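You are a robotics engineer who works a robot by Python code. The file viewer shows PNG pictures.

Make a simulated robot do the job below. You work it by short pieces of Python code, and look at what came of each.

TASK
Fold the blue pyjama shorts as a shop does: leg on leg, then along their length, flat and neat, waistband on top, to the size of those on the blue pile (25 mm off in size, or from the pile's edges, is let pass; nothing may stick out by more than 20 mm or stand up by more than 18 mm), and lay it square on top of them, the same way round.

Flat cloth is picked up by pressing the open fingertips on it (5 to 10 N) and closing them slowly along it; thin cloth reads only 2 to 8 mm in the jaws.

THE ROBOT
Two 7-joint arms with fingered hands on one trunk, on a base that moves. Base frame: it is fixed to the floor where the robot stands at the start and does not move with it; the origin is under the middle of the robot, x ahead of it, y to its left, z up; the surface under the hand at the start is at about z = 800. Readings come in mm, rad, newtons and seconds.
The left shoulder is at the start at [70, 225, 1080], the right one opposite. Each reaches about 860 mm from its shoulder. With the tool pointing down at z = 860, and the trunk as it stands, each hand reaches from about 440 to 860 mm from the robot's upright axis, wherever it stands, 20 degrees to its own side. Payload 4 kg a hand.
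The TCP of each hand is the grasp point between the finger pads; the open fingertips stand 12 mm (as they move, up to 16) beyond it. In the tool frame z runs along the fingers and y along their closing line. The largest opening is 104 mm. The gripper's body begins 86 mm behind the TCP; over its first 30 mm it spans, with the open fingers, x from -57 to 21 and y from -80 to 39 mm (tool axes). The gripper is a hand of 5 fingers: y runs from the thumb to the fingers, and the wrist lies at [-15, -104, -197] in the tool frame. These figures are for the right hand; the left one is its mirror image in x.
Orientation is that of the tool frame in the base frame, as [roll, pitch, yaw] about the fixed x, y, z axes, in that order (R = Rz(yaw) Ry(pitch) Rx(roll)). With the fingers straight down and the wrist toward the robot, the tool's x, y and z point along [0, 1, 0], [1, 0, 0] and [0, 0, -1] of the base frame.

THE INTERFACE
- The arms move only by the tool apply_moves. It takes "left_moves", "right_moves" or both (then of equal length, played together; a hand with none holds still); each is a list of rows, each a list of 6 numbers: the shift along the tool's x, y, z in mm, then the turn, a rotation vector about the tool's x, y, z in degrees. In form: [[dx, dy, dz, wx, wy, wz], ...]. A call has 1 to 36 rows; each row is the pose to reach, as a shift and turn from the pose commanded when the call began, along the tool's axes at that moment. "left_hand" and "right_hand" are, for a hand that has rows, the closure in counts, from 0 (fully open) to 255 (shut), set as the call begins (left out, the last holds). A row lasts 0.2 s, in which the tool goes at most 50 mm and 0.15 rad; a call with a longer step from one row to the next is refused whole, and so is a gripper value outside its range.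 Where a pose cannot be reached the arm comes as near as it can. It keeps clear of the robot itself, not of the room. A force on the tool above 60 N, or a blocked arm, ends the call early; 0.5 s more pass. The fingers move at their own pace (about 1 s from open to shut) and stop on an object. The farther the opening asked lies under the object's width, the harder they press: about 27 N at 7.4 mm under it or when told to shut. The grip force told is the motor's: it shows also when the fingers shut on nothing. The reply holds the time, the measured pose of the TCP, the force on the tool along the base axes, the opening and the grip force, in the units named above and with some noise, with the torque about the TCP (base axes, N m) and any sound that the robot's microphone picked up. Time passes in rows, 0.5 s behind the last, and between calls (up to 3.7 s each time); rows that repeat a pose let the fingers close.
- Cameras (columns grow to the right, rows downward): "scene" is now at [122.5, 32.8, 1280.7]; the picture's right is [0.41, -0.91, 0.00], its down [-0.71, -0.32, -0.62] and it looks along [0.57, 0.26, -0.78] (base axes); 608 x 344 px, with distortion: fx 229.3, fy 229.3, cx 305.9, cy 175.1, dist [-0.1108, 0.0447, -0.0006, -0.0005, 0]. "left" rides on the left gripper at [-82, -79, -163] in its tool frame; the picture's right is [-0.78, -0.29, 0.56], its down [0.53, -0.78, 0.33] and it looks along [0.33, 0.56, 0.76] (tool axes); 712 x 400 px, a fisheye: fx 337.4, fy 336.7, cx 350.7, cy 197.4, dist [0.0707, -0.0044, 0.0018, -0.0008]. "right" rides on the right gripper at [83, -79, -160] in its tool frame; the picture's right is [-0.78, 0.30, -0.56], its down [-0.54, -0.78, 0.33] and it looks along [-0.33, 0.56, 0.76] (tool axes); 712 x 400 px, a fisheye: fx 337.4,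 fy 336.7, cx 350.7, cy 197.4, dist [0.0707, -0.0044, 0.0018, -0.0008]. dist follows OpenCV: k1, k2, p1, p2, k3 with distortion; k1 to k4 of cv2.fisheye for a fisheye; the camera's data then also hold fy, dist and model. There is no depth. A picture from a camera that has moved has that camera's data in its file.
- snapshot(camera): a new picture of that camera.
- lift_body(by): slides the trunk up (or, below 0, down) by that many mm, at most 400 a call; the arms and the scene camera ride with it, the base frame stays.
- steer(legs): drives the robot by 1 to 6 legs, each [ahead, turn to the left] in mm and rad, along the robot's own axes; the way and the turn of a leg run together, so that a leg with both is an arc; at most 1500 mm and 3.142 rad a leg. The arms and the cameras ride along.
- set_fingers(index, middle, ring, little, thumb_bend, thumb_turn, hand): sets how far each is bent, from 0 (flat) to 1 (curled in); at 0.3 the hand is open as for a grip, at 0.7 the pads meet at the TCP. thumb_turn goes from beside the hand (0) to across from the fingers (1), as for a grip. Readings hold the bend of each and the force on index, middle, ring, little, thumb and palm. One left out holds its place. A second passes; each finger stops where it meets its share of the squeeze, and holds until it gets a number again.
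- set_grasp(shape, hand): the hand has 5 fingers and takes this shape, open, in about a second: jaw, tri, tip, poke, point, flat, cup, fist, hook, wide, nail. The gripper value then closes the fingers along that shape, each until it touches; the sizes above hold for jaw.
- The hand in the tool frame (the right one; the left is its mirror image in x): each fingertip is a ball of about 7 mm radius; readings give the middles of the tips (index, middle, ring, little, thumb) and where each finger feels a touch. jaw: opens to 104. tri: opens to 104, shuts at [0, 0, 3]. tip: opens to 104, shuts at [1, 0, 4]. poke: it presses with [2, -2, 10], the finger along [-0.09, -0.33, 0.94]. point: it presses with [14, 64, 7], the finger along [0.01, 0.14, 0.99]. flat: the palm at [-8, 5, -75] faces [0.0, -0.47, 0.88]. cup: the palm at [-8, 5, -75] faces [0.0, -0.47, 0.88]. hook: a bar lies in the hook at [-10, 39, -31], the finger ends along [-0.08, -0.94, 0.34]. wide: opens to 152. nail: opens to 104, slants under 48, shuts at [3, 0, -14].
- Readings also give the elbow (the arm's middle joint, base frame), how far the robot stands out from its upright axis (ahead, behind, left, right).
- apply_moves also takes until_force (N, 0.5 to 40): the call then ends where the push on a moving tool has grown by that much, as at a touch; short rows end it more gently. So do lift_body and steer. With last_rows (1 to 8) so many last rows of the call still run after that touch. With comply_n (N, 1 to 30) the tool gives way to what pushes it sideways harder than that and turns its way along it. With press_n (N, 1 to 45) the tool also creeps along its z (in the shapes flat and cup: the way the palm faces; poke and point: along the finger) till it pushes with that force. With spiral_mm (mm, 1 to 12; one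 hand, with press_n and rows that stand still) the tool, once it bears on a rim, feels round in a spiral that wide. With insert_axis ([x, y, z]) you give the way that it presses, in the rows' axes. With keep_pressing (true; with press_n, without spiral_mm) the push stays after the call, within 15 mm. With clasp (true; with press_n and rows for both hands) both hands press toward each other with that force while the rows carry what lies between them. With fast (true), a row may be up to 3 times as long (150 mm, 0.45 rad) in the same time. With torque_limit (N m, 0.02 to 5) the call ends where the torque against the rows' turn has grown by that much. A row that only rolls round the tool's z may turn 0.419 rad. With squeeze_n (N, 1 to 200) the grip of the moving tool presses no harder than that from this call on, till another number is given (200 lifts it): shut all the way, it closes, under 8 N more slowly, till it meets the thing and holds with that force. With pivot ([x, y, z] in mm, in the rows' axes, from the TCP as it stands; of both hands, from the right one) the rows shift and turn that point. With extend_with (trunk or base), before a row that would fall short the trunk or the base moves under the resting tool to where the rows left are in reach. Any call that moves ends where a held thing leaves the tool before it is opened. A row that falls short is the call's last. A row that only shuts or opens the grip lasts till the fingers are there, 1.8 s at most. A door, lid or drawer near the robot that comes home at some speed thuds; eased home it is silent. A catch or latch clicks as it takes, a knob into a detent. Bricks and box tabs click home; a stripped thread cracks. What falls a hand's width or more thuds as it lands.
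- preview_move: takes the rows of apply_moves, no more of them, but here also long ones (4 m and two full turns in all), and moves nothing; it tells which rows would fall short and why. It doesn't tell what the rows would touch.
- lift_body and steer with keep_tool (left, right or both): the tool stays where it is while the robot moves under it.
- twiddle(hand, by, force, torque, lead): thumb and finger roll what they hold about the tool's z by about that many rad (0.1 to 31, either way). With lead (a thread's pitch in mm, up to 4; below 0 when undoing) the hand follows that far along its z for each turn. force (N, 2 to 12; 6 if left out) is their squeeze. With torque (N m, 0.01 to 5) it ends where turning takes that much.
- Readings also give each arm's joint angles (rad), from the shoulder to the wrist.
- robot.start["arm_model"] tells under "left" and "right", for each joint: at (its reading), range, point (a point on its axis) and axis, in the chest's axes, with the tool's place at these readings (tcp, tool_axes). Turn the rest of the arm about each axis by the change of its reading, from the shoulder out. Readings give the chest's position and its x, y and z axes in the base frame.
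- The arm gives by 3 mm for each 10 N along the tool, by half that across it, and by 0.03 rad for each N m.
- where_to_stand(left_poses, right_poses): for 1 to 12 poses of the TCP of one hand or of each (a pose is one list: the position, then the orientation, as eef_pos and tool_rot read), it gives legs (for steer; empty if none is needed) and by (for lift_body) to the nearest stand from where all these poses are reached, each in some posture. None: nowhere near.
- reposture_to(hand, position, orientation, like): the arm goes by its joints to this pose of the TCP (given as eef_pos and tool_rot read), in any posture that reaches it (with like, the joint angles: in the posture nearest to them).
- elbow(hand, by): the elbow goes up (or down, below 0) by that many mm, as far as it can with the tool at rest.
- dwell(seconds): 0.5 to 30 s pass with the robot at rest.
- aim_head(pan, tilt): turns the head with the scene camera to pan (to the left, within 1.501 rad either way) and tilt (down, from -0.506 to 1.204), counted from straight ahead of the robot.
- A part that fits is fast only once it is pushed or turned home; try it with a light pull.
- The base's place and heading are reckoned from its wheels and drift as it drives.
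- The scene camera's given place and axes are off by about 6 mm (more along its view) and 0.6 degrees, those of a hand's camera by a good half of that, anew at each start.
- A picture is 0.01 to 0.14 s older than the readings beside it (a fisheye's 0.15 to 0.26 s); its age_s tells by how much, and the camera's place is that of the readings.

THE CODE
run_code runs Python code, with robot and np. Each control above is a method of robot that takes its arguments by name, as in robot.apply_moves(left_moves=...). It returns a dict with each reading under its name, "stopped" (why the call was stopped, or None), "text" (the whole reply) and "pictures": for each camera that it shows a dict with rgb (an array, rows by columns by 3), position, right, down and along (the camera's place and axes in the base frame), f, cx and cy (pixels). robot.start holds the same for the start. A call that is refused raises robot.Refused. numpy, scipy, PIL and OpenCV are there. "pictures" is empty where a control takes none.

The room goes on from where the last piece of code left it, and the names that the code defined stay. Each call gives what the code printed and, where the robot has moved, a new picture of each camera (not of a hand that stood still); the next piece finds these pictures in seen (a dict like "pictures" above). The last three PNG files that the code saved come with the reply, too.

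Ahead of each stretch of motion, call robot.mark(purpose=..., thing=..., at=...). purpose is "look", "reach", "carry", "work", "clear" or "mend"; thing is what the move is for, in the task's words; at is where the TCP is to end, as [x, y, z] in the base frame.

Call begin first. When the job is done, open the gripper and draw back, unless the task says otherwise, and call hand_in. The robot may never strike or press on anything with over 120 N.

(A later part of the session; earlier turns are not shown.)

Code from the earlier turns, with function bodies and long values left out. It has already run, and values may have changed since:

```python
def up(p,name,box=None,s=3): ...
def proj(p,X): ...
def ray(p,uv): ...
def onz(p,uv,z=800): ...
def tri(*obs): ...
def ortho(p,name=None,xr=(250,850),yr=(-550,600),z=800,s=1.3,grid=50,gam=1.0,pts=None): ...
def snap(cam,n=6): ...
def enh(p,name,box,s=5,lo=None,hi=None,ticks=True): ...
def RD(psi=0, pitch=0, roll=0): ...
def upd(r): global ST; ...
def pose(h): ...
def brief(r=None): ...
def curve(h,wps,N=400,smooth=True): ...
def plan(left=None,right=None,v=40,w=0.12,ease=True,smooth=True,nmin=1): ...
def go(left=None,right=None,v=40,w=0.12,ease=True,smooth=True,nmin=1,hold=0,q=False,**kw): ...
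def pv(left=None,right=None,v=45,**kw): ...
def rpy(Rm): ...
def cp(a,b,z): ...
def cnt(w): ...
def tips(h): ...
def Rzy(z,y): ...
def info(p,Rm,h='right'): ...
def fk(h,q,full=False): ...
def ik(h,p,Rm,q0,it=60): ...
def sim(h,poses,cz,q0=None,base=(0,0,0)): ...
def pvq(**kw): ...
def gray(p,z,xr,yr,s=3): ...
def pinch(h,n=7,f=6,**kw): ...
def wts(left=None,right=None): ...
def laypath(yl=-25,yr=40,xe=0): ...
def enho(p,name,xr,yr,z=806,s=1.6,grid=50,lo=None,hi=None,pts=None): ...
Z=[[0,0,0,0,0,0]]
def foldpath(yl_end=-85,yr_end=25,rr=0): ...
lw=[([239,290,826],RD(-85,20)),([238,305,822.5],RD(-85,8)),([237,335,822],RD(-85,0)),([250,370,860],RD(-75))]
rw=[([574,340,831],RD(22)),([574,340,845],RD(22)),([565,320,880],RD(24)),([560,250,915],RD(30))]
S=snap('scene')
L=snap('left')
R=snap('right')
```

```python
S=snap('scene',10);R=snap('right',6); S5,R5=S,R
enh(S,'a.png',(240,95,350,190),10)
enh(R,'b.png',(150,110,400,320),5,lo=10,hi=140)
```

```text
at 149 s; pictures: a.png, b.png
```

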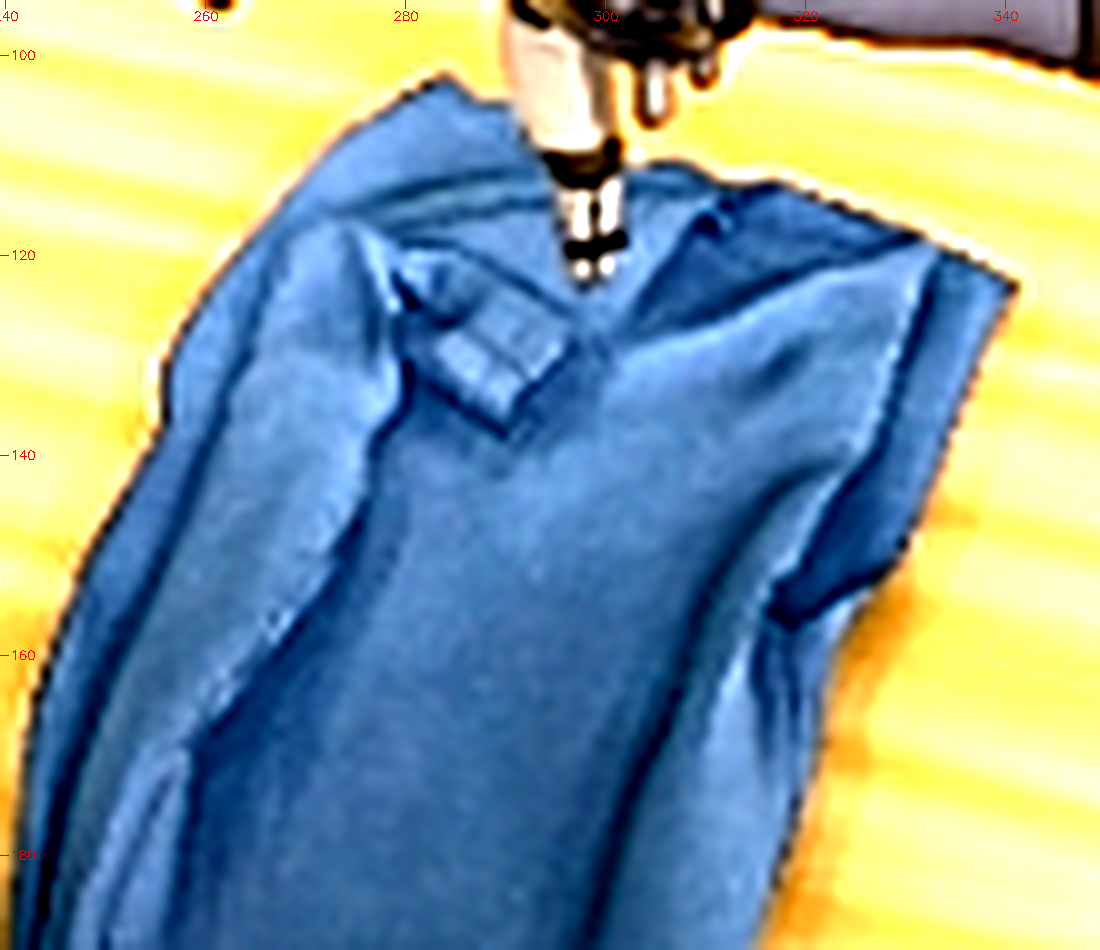

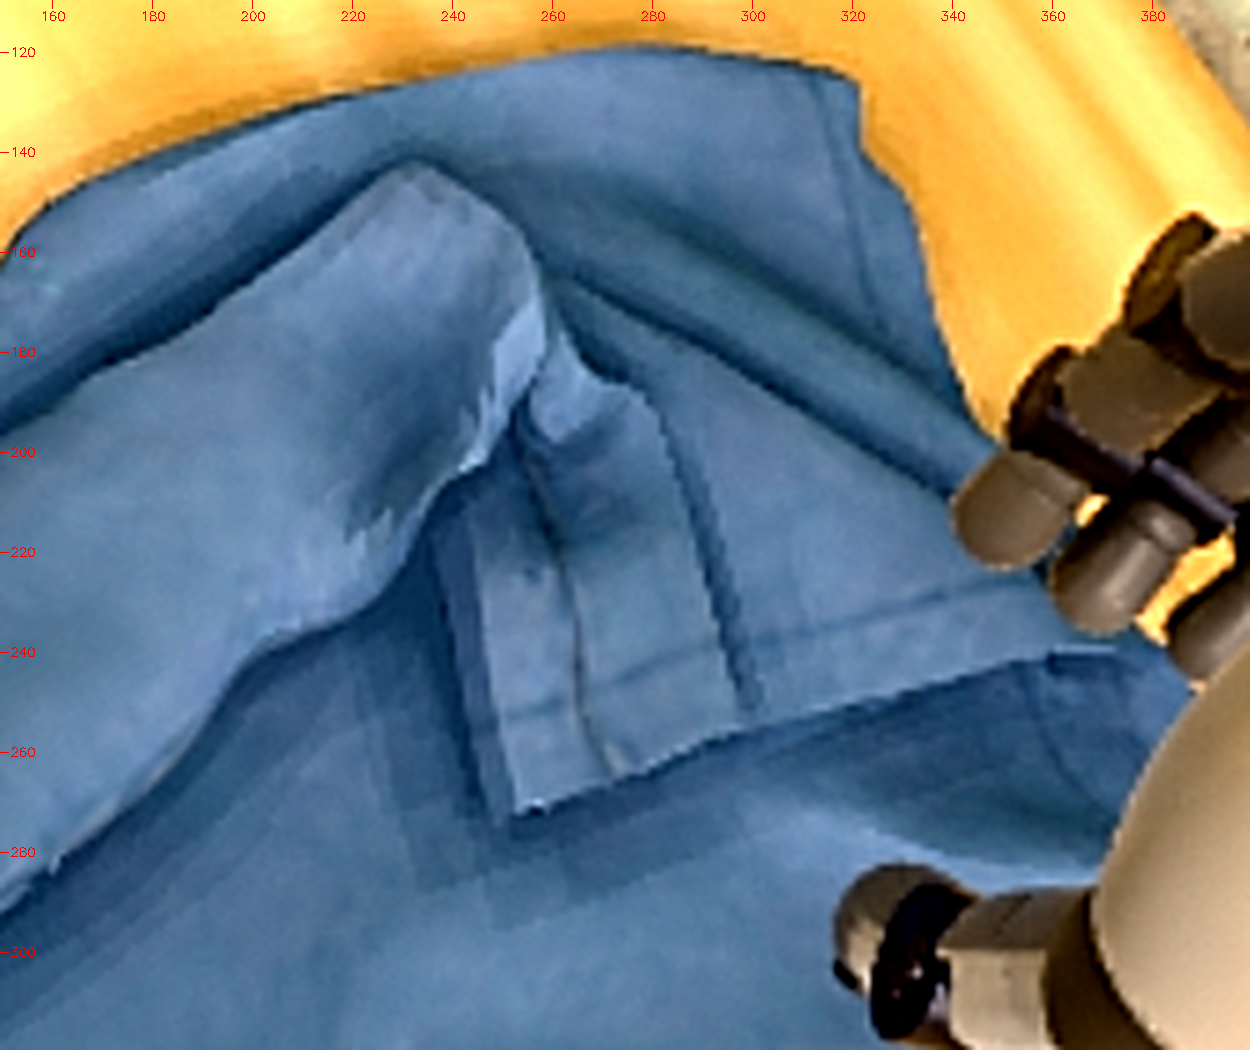

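```python
print('lower hem corner',tri((R,(321,126)),(S,(284,101.8))))
print('corner',tri((R,(252.5,272)),(S,(290,136.5))))
print('pleat end',tri((R,(298,254)),(S,(296.3,127.3))))
print('pleat top',tri((R,(277,188)),(S,(283,119.3))))
print('lump',tri((R,(232,143)),(S,(273,116))))
print('notch',tri((R,(146,172)),(S,(255.5,137))))
for z in (812,820,828,836): print(z,onz(R,[(252.5,272),(298,254),(246,215),(283,192)],z).round()[:,:2].tolist())
print(R['position'],S['position'])
```

```text
lower hem corner (array([692.7, 362.4, 810.1]), [0.4, 0.4])
corner (array([541.1, 272.2, 819.1]), [1.1, 1.1])
pleat end (array([578.8, 264.7, 828.2]), [1.5, 1.5])
pleat top (array([595.1, 320.8, 828.6]), [0.9, 0.9])
lump (array([571.8, 355.2, 852.9]), [9.0, 9.0])
notch (array([511.3, 388.3, 799.6]), [1.4, 1.4])
812 [[545.0, 271.0], [589.0, 263.0], [566.0, 314.0], [609.0, 317.0]]
820 [[542.0, 272.0], [585.0, 263.0], [563.0, 313.0], [604.0, 316.0]]
828 [[539.0, 272.0], [580.0, 264.0], [559.0, 312.0], [599.0, 315.0]]
836 [[536.0, 272.0], [576.0, 265.0], [556.0, 312.0], [595.0, 314.0]]
[ 450.4  283.8 1075.8] [ 107.    51.6 1409.3]
at 149 s; pictures: none, as the robot has not moved
```

```python
lw=[([380,410,885],RD(-35)),([520,392,860],RD(5)),([535,387,819],RD(8))]
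rw=[([555,190,910],RD(48)),([550,140,890],RD(68)),([550,130,880],RD(72))]
pvq(left=lw,right=rw,v=30)
robot.mark(purpose='mend',thing='upper leg of the blue pyjama shorts, laid too far left',at=[550,160,828])
r=go(left=lw,right=rw,v=30,left_hand=cnt(8),right_hand=cnt(36))
S=snap('scene');L=snap('left');R=snap('right')
enh(R,'a.png',(120,60,400,360),3.6,lo=10,hi=140)
_=enho(R,'b.png',(420,720),(90,300),s=3,z=815,grid=25)
enh(L,'c.png',(300,60,650,360),3.2,lo=10,hi=140)
```

```text
15 ['every row is in reach']
t 152.1 stopped None
left [535.3, 387.6, 818.9] [3.141, 0.002, 1.717] F [-1.4, -0.8, -0.4] w 7.4 g 0.0 ff [0.1, 0.1, 0.0, 0.1, 0.0, 0.0] elb [120.0, 386.0, 994.0]
right [550.2, 129.4, 880.1] [-3.142, 0.005, 2.824] F [-1.2, 0.8, 0.0] w 36.7 g 0.1 ff [0.0, 0.0, 0.1, 0.0, 0.1, 0.0] elb [481.0, -271.0, 1154.0]
["left joints allow a turn about the tool's z of: [1.047, -1.396]", "right joints allow a turn about the tool's z of: [6.109, 0.0]"]
at 152 s; pictures: scene, right, left, a.png, b.png, c.png
```

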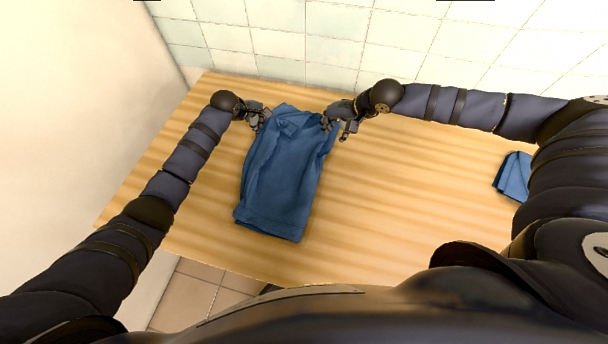

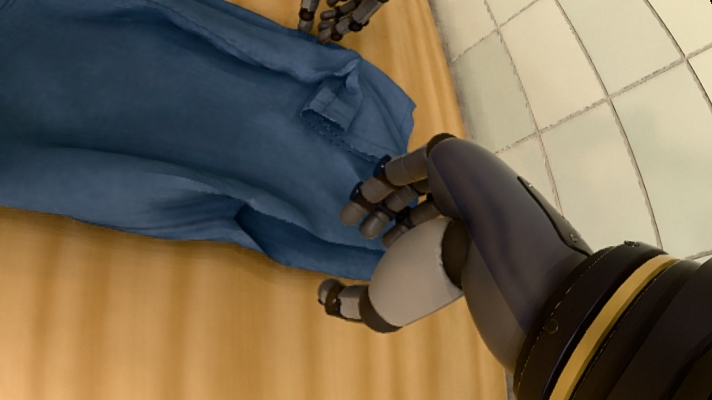

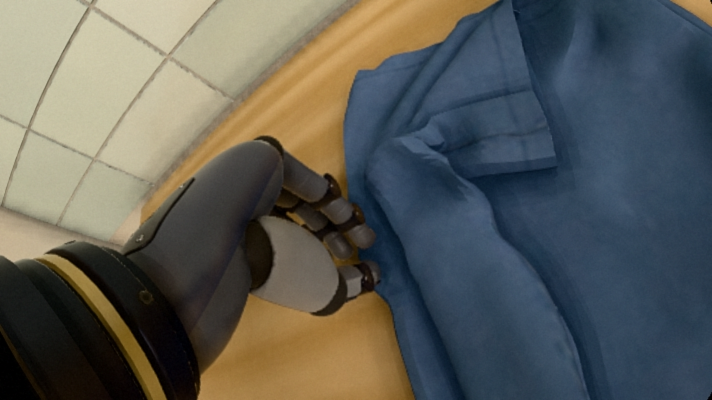

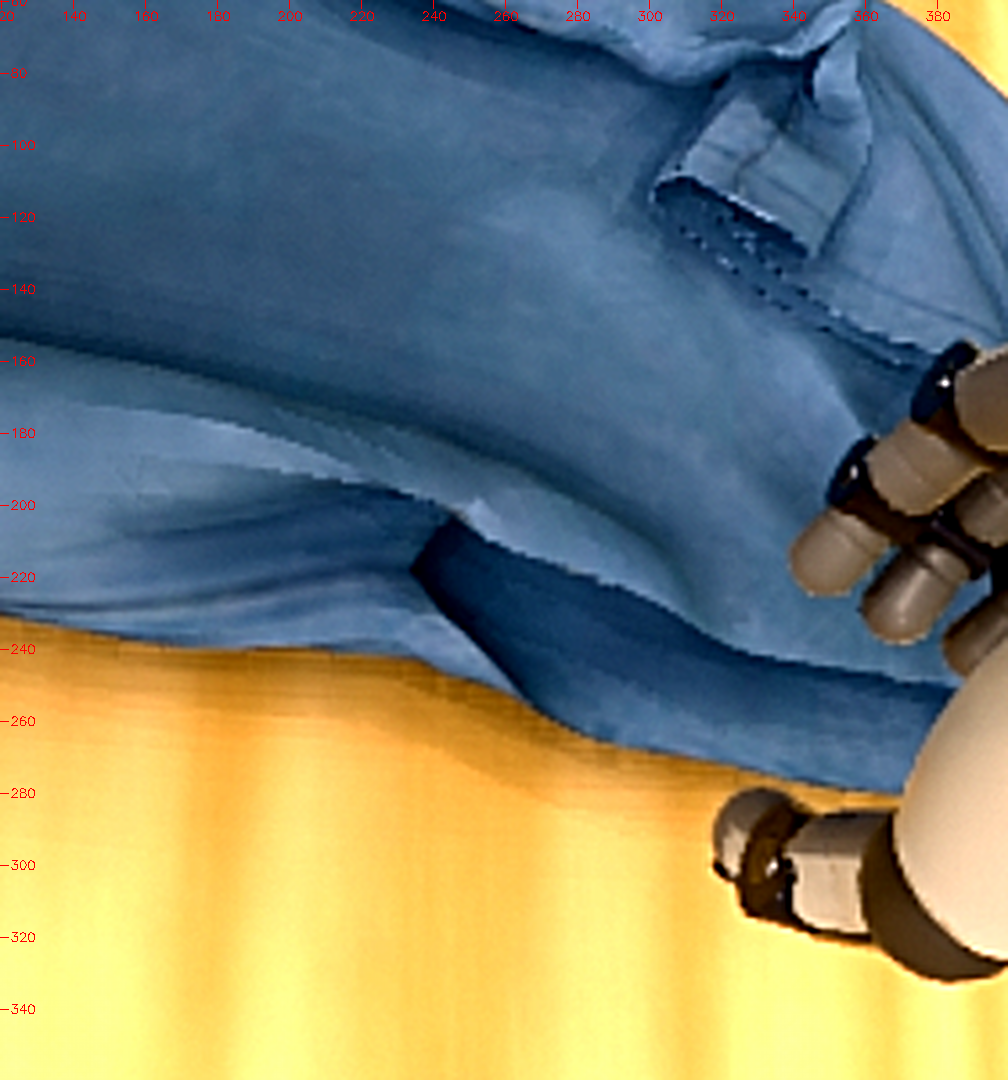

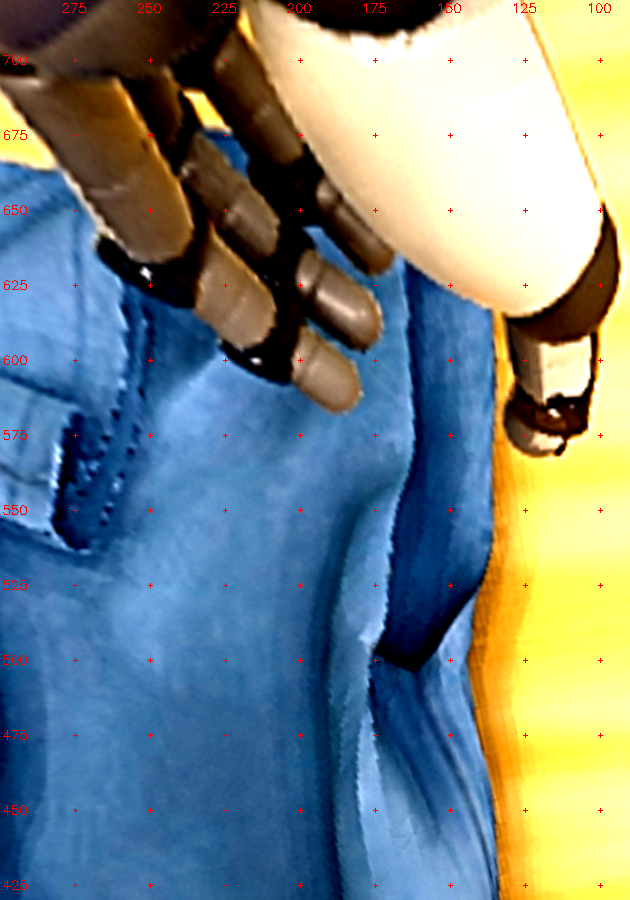

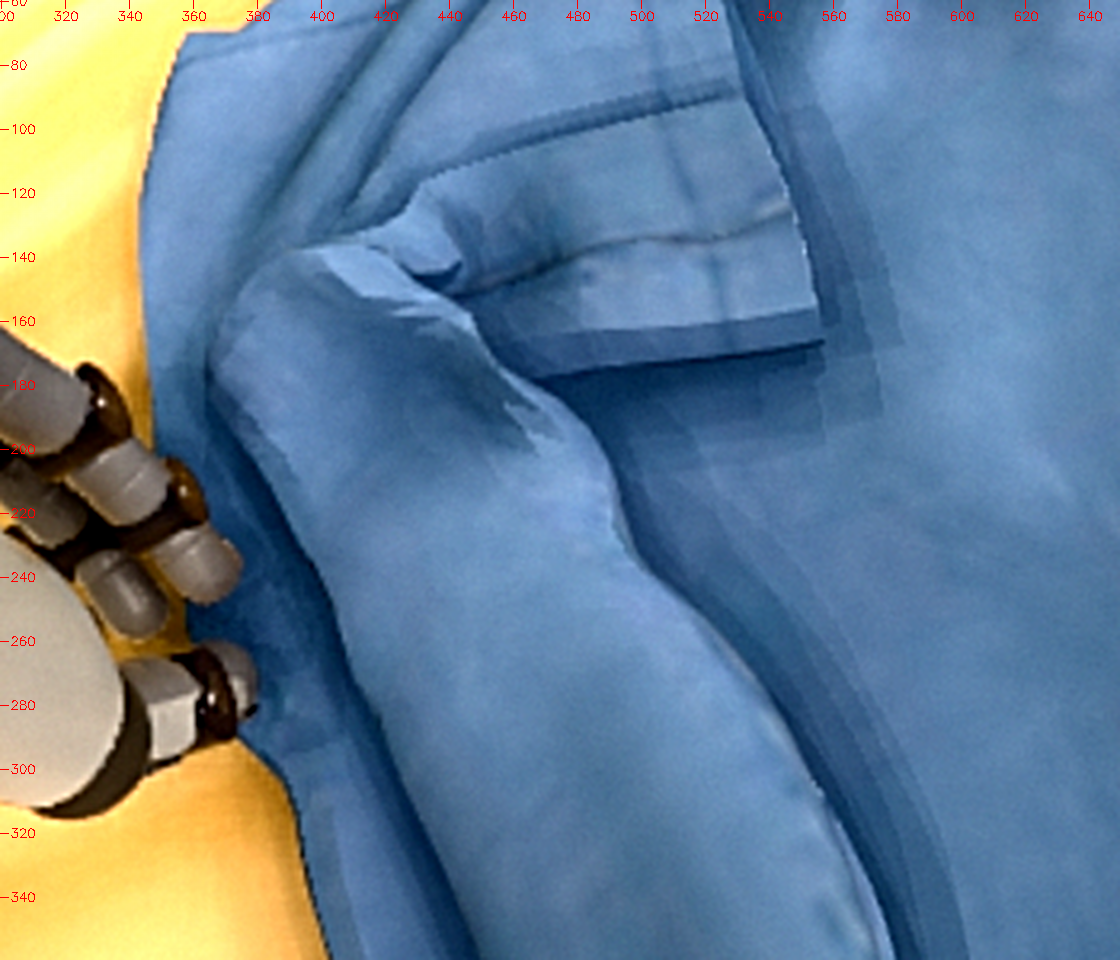

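```python
R6,L6=R,L
print('crotch top',tri((R6,(250,201)),(S5,(316.5,153.5))))
print('crotch low',tri((R6,(235,218)),(S5,(318,157))))
print('corner top',tri((R6,(308,108)),(L6,(554,156)),(R5,(252.5,272))))
print('corner low',tri((R6,(301,113)),(L6,(557,166))))
print('pleat end',tri((R6,(345,131)),(L6,(532,90)),(R5,(298,254))))
print('seam end',tri((R6,(322,114)),(L6,(546,124)),(R5,(272,264))))
print('lower hem corner',tri((R6,(416,106)),(L6,(358,71)),(R5,(321,126))))
print('flap edge',tri((R6,(312,83)),(L6,(490,207))))
for uv in ((300,224),(322,238),(360,247)):
    print([ (z,onz(R6,uv,z).round()[:2].tolist(),proj(S5,onz(R6,uv,z)).round().tolist()) for z in (815,825,835)])
```

```text
crotch top (array([500.3, 168.2, 831.3]), [2.4, 2.4])
crotch low (array([496.2, 160. , 819.1]), [0.3, 0.3])
corner top (array([537.5, 269.7, 829.9]), [1.2, 2.2, 2.4])
corner low (array([534.8, 267.5, 822.4]), [1.2, 1.2])
pleat end (array([576.7, 261.7, 830.5]), [1.9, 2.4, 3.2])
seam end (array([551.3, 266.5, 834.4]), [3.0, 2.8, 3.4])
lower hem corner (array([685. , 357.3, 815.8]), [1.2, 3.6, 3.6])
flap edge (array([535.7, 305.5, 822.3]), [3.8, 3.8])
[(815, [548.0, 170.0], [320.0, 144.0]), (825, [544.0, 166.0], [321.0, 144.0]), (835, [539.0, 162.0], [322.0, 143.0])]
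[(815, [568.0, 163.0], [324.0, 140.0]), (825, [563.0, 160.0], [325.0, 140.0]), (835, [557.0, 156.0], [326.0, 140.0])]
[(815, [605.0, 163.0], [328.0, 132.0]), (825, [598.0, 160.0], [328.0, 132.0]), (835, [591.0, 156.0], [329.0, 132.0])]
at 152 s; pictures: none, as the robot has not moved
```

```python
r=upd(robot.apply_moves(left_moves=Z*3,press_n=6,keep_pressing=True))
r=go(right=[([533,162,852],RD(72)),[530,168,825]],v=18,q=True)
r=upd(robot.apply_moves(right_moves=Z*2,right_hand=255)); 
r=go(right=[[532,152,830]],v=7,ease=False)
S=snap('scene');L=snap('left');R=snap('right')
_=enho(S,'a.png',(180,780),(-50,470),s=1.7,z=810)
enh(R,'b.png',(170,120,450,400),3.6,lo=10,hi=140)
```

```text
t 158.2 stopped None
left [535.6, 387.4, 812.8] [3.135, 0.002, 1.716] F [-2.8, -2.9, 6.5] w 9.7 g 0.0 ff [0.0, 0.1, 0.0, 0.0, 0.2, 0.0] elb [119.0, 384.0, 992.0]
right [532.9, 152.6, 829.6] [-3.138, 0.0, 2.833] F [-1.6, 2.6, -0.5] w 0.0 g 27.4 ff [0.1, 0.0, 0.0, 0.1, 0.0, 0.1] elb [483.0, -243.0, 1124.0]
["right joints allow a turn about the tool's z of: [6.109, -0.175]"]
at 158 s; pictures: scene, right, left, a.png, b.png
```

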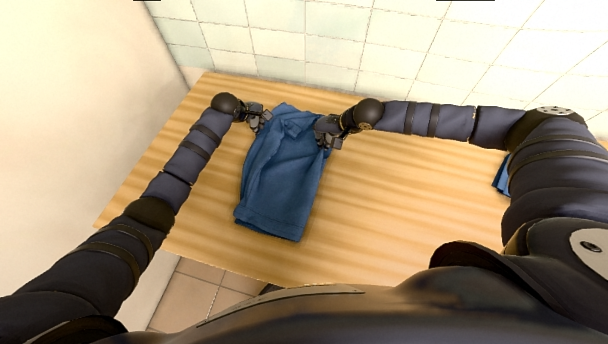

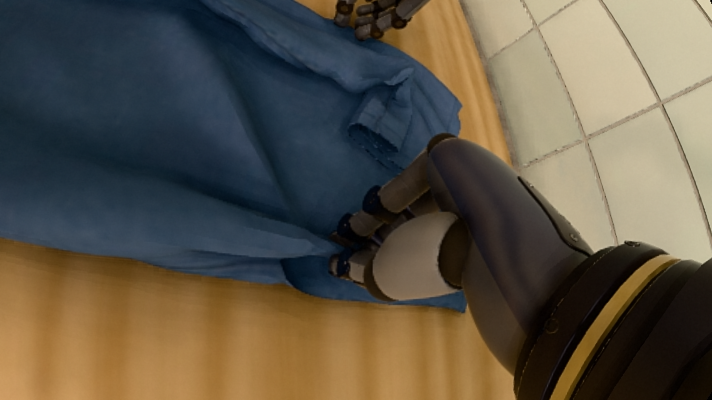

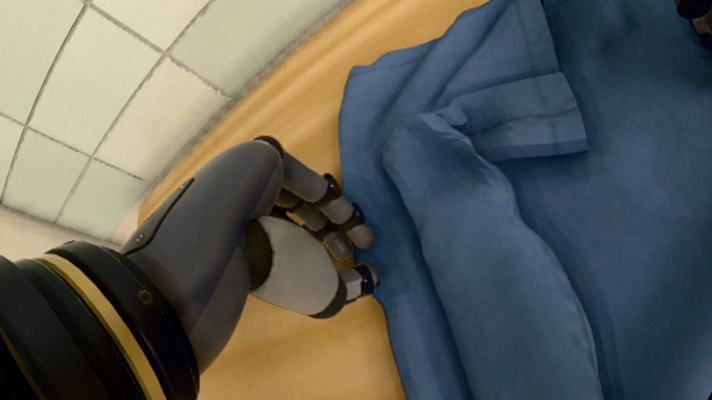

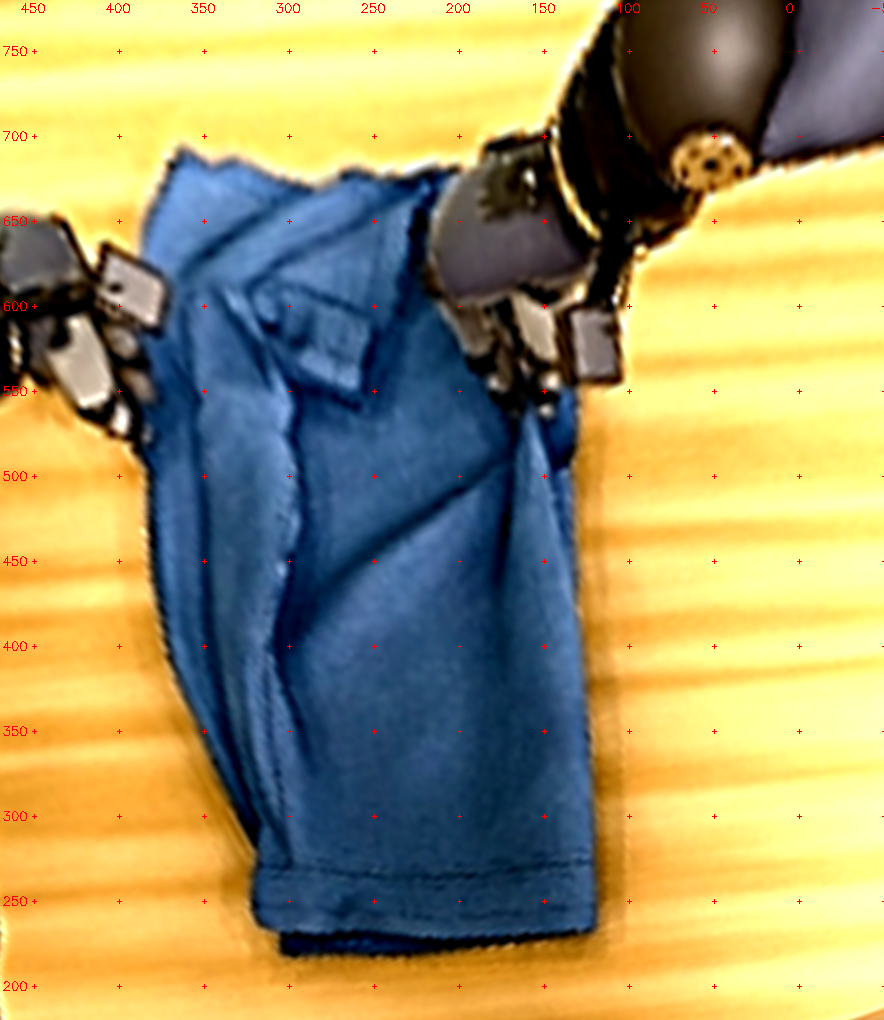

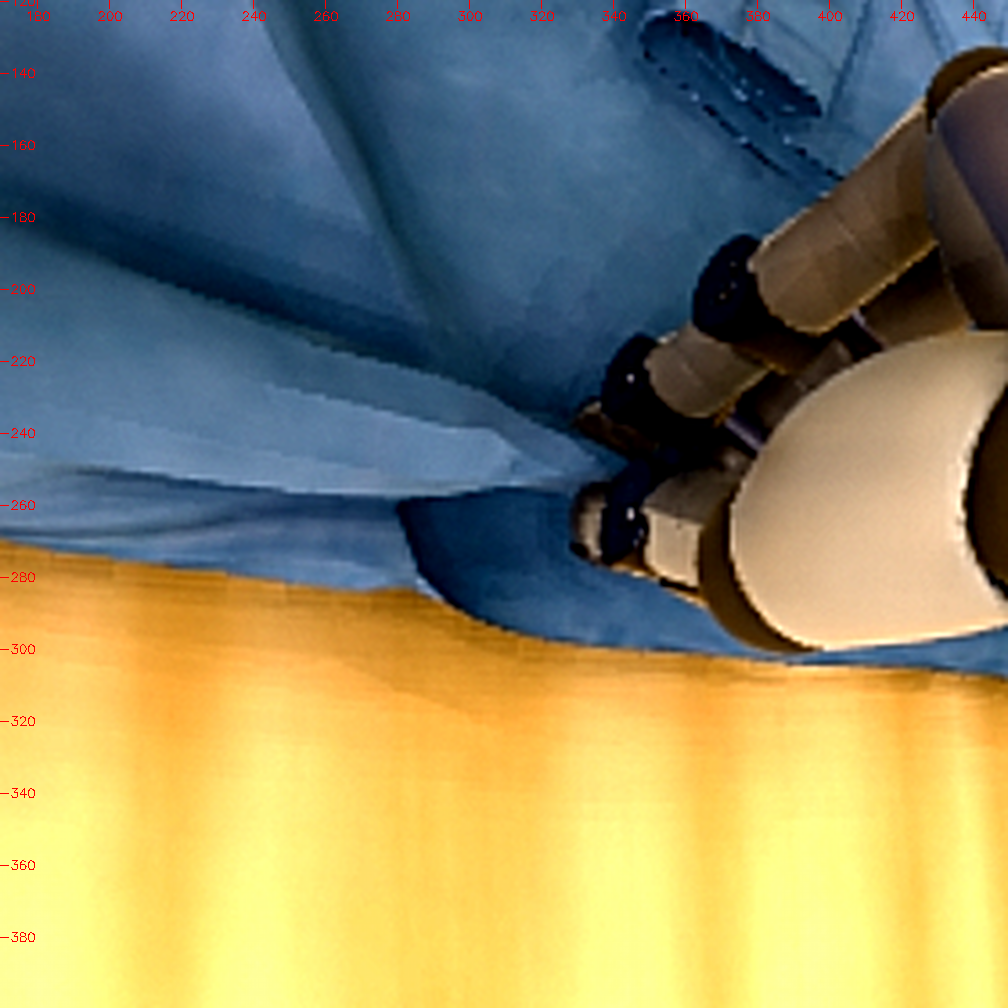

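```python
r=go(right=[[533,141,829]],v=6,ease=False,q=True)
robot.mark(purpose='mend',thing='folded-back hem corner of the blue pyjama shorts',at=[572,265,834])
r=go(left=[[536,385,850],([560,300,885],RD(-15))],v=25,left_hand=cnt(30))
r=upd(robot.steer(legs=[[0,-0.33]],keep_tool='both')); brief(r); print(r['robot x, y, heading'])
r=upd(robot.aim_head(pan=0.15,tilt=1.05))
S=snap('scene');L=snap('left');R=snap('right')
_=enho(S,'a.png',(180,780),(-50,470),s=1.7,z=810)
enh(L,'b.png',(340,60,640,340),3.6,lo=10,hi=140)
enh(R,'c.png',(250,20,470,320),3.4,lo=10,hi=140)
```

```text
t 161.0 stopped None
left [560.0, 299.5, 880.8] [-3.134, -0.004, 1.312] F [-0.6, -1.2, -1.0] w 30.4 g 0.0 ff [0.0, 0.1, 0.0, 0.0, 0.0, 0.1] elb [160.0, 372.0, 1022.0]
right [533.8, 141.7, 828.2] [-3.136, -0.002, 2.833] F [-1.4, 1.3, -1.0] w 0.0 g 26.6 ff [0.1, 0.0, 0.0, 0.1, 0.0, 0.0] elb [480.0, -253.0, 1126.0]
["left joints allow a turn about the tool's z of: [0.873, -1.396]"]
t 164.8 stopped None
left [558.0, 304.1, 880.2] [-3.136, 0.002, 1.311] F [0.7, -1.0, -0.8] w 30.4 g 0.0 ff [0.1, 0.1, 0.1, 0.1, 0.0, 0.0] elb [172.0, 423.0, 998.0]
right [532.3, 145.8, 827.9] [-3.138, -0.005, 2.843] F [0.4, 1.0, -0.5] w 0.0 g 27.1 ff [0.0, 0.1, 0.0, 0.0, 0.0, 0.0] elb [434.0, -243.0, 1118.0]
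[-1.3, 3.1, 0.242]
at 166 s; pictures: scene, right, left, a.png, b.png, c.png
```

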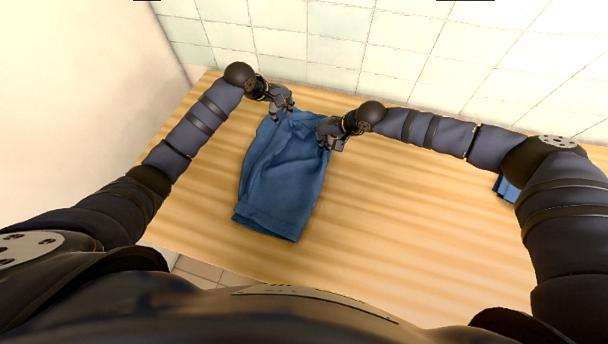

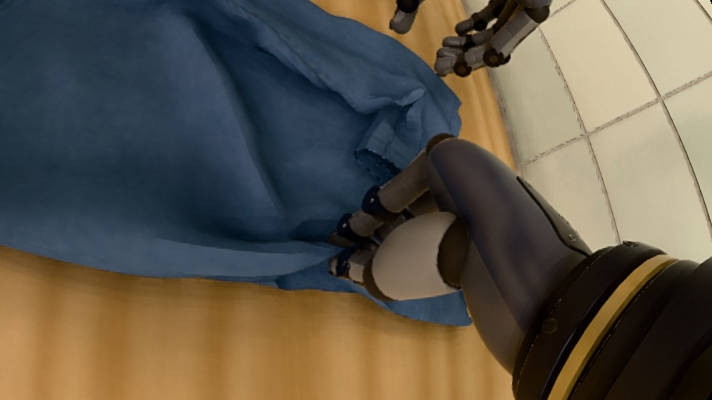

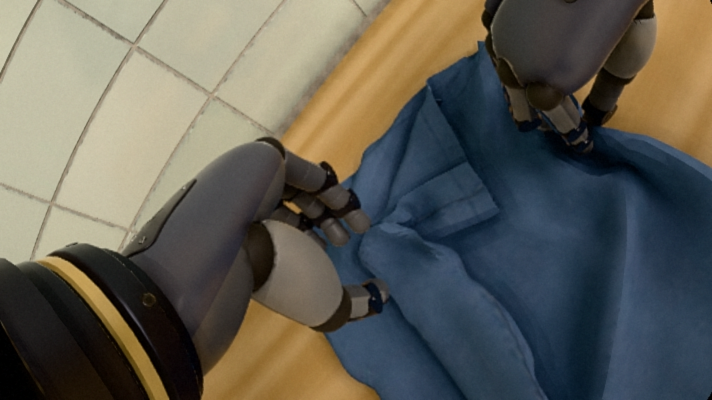

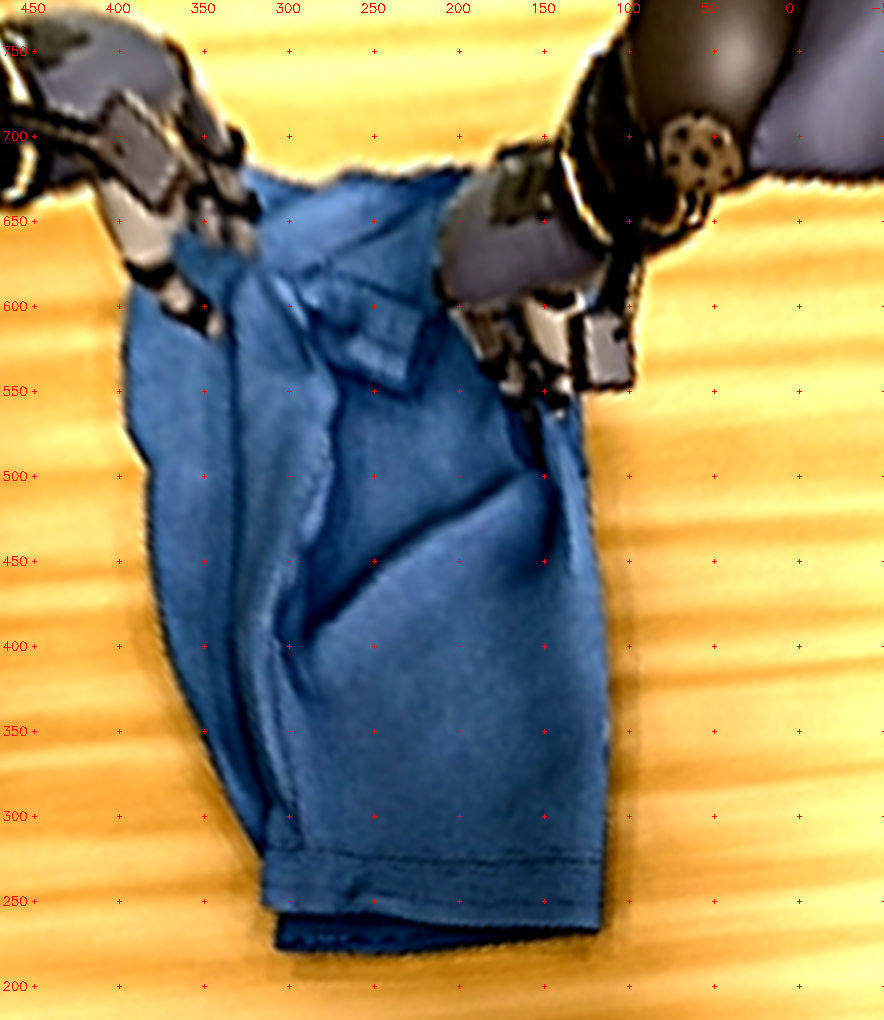

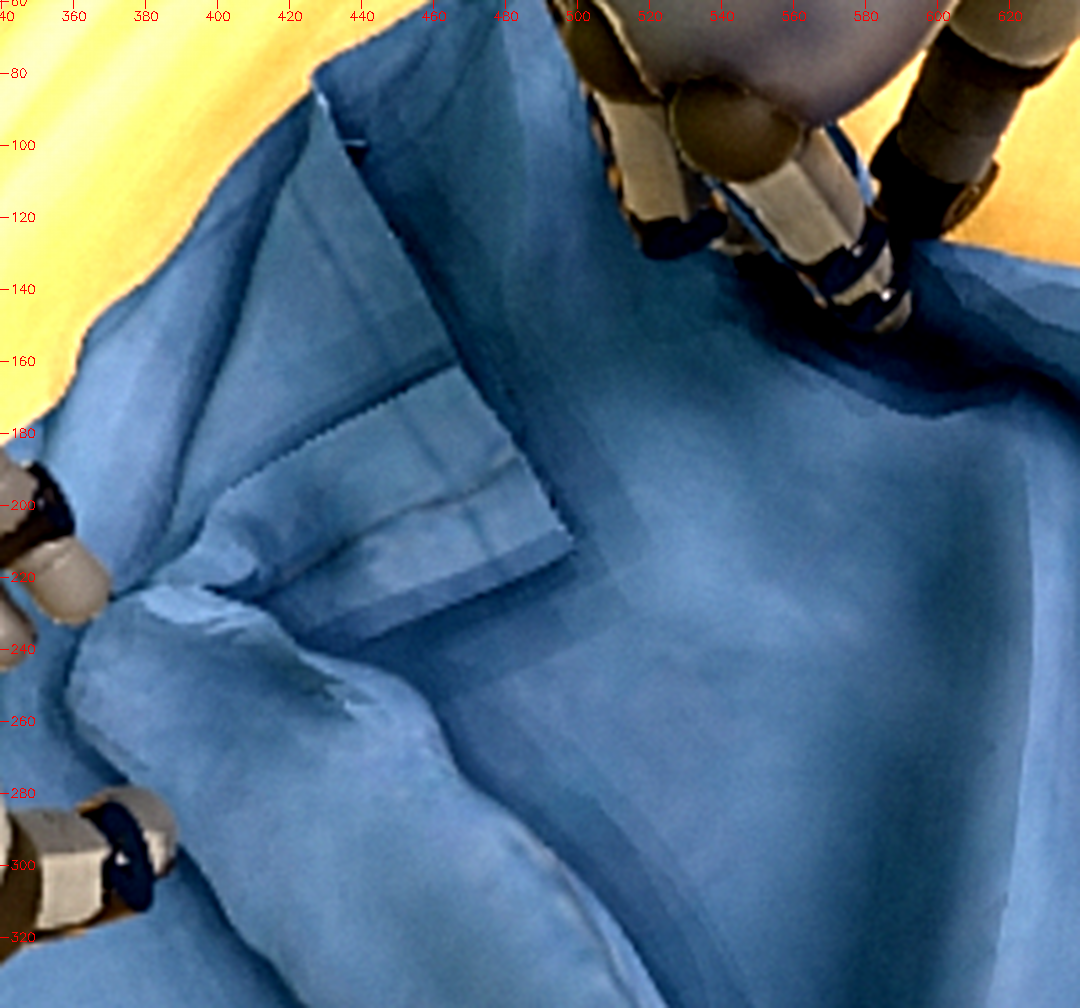

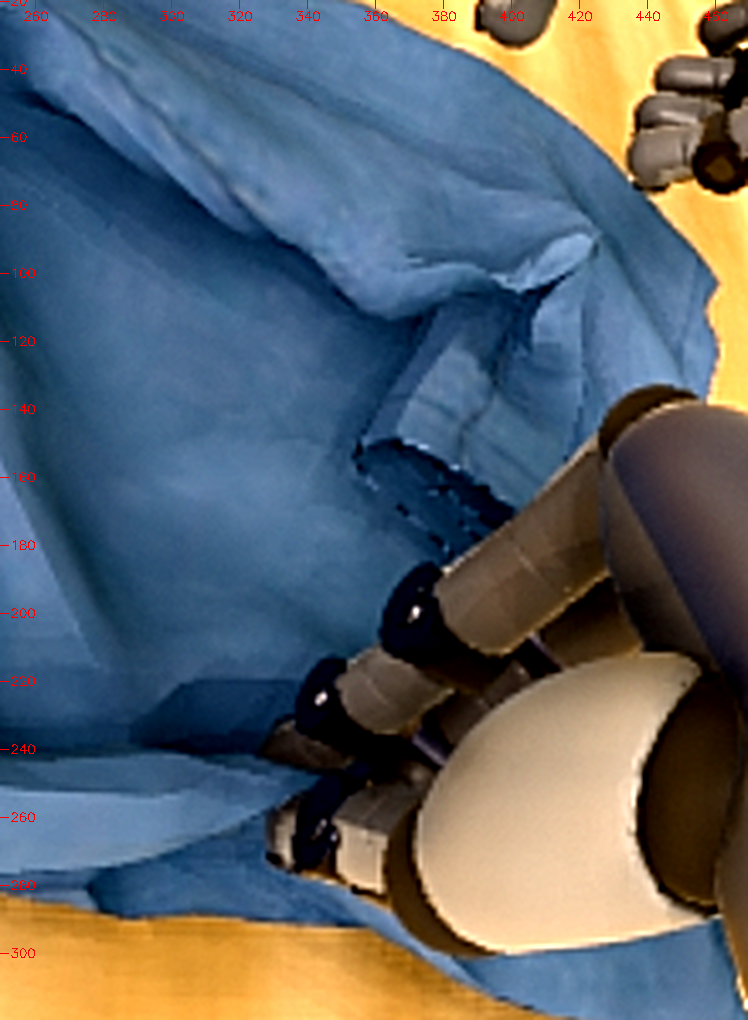

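```python
print('corner top',tri((R,(366,148)),(L,(495,205))))
print('seam end',tri((R,(384,156)),(L,(485,187))))
print('seam/hem line',tri((R,(386,146)),(L,(465,197))))
print(onz(L,[(467,162),(495,205),(403,196)],830).round())
print('lower corner',onz(R,(460,103),810),onz(L,(427,80),812),onz(L,(478,42),812))
```

```text
corner top (array([540. , 223. , 834.1]), [1.0, 1.0])
seam end (array([551.8, 219. , 838.8]), [1.0, 1.0])
seam/hem line (array([558.7, 232.6, 833.6]), [1.9, 1.9])
[[580. 212. 830.]
 [543. 222. 830.]
 [600. 262. 830.]]
lower corner [686.85503053 364.14628289 810.        ] [680.27233749 171.79399092 812.        ] [666.74947996 113.1957216  812.        ]
at 166 s; pictures: none, as the robot has not moved
```

```python
r=upd(robot.apply_moves(right_moves=Z,right_hand=cnt(22)))
lw=[([562,300,880],RD(-15)),([572,270,878],RD(-16)),([580,236,860],RD(-16)),([581,232,834],RD(-16))]
rw=[([531,140,832],RD(72)),([528,118,850],RD(70)),([520,85,875],RD(66)),([515,70,885],RD(62))]
r=go(left=lw,right=rw,v=18,left_hand=cnt(28))
L=snap('left');R=snap('right')
enh(L,'a.png',(280,130,500,340),4.5,lo=10,hi=140)
_=enho(R,'b.png',(400,720),(70,400),s=3,z=815,grid=25)
```

```text
t 169.6 stopped None
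left [580.9, 232.0, 833.9] [-3.138, 0.0, 1.295] F [-3.0, -1.3, -0.8] w 28.1 g 0.1 ff [0.0, 0.0, 0.1, 0.1, 0.1, 0.0] elb [195.0, 374.0, 981.0]
right [514.8, 70.1, 885.3] [3.138, 0.004, 2.651] F [-1.1, 1.8, -2.8] w 23.0 g 0.1 ff [0.1, 0.0, 0.0, 0.0, 0.1, 0.0] elb [418.0, -328.0, 1145.0]
["left joints allow a turn about the tool's z of: [1.396, -2.094]", "right joints allow a turn about the tool's z of: [5.934, -0.175]"]
at 170 s; pictures: scene, right, left, a.png, b.png
```

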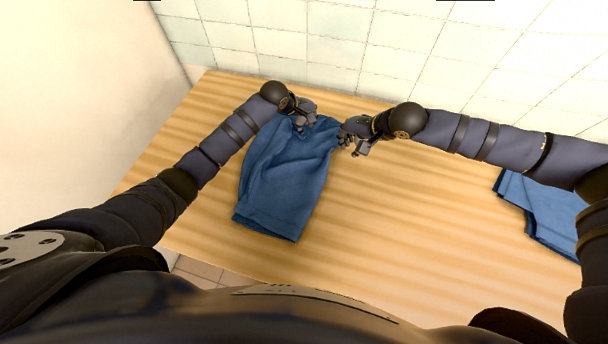

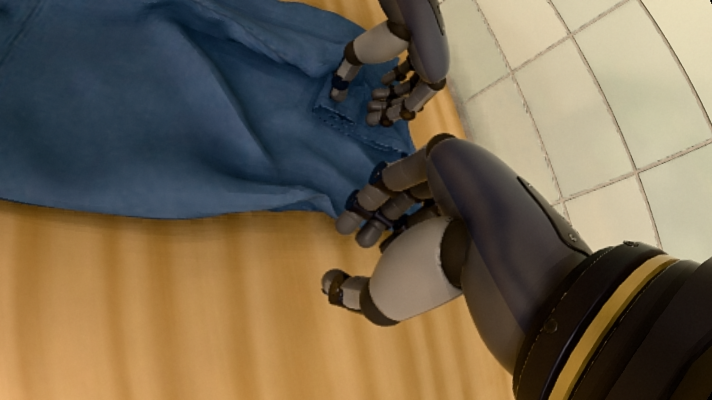

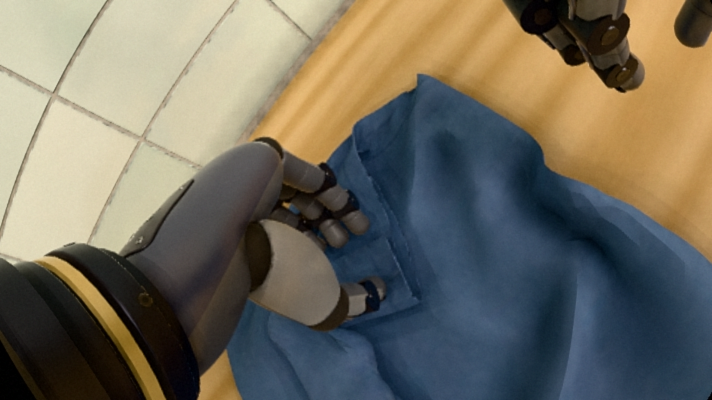

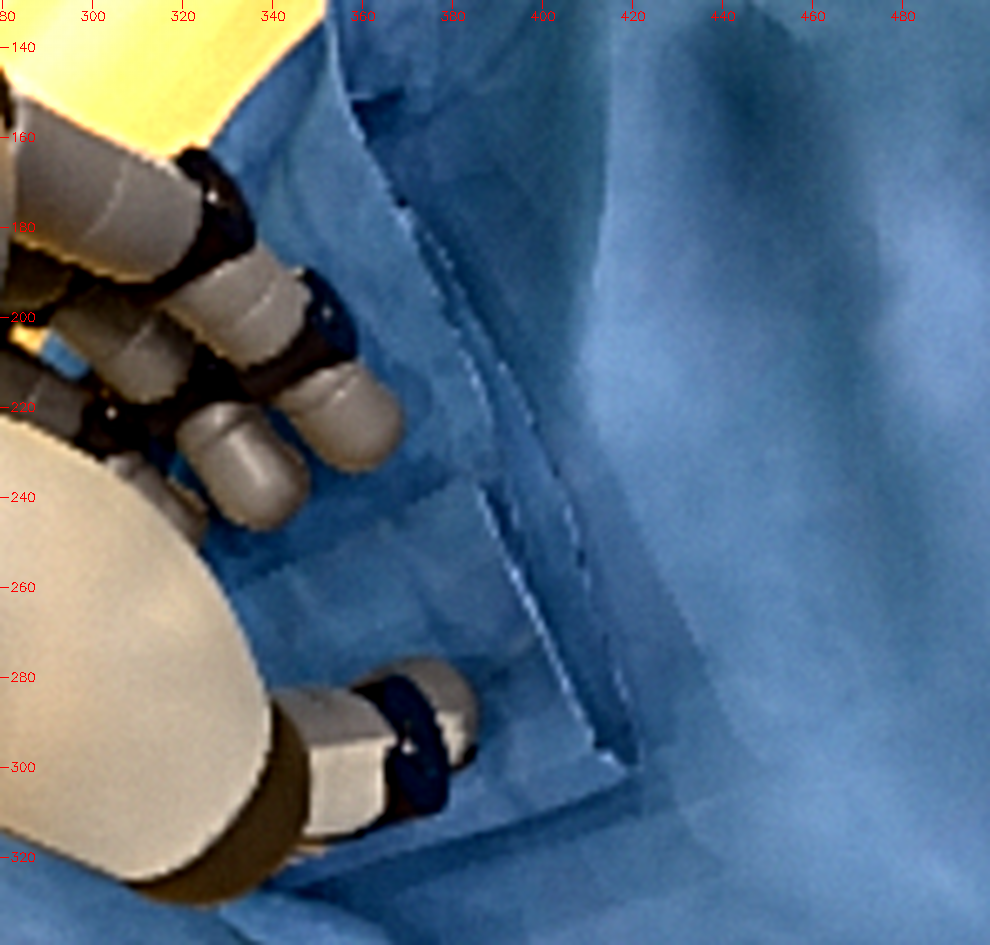

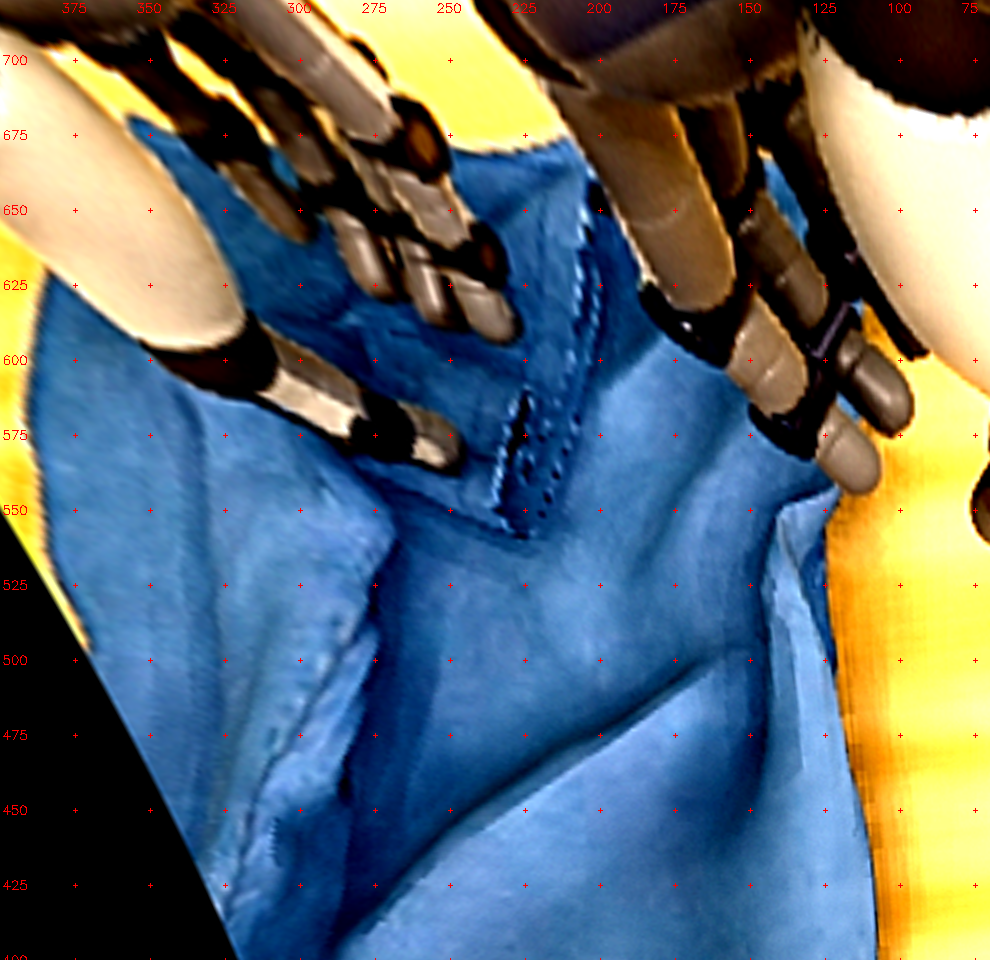

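```python
r=upd(robot.apply_moves(left_moves=[[0,0,2,0,0,0]]*2,left_hand=255))
r=go(left=[[585,238,850],([610,270,900],RD(10))],v=16)
L=snap('left');R=snap('right');S=snap('scene')
enh(L,'a.png',(300,130,620,400),3.4,lo=10,hi=140)
enh(R,'b.png',(200,0,460,230),4,lo=10,hi=140)
```

```text
t 172.4 stopped None
left [609.3, 270.0, 900.4] [-3.142, 0.005, 1.74] F [-0.7, -1.5, -2.3] w 0.0 g 26.9 ff [0.0, 0.0, 0.1, 0.1, 0.0, 0.0] elb [224.0, 362.0, 999.0]
right [514.8, 70.4, 885.1] [3.14, 0.003, 2.653] F [-2.3, 0.3, -3.5] w 23.0 g 0.1 ff [0.0, 0.0, 0.0, 0.1, 0.0, 0.1] elb [418.0, -327.0, 1145.0]
["left joints allow a turn about the tool's z of: [1.745, -1.745]"]
at 174 s; pictures: scene, left, a.png, b.png
```

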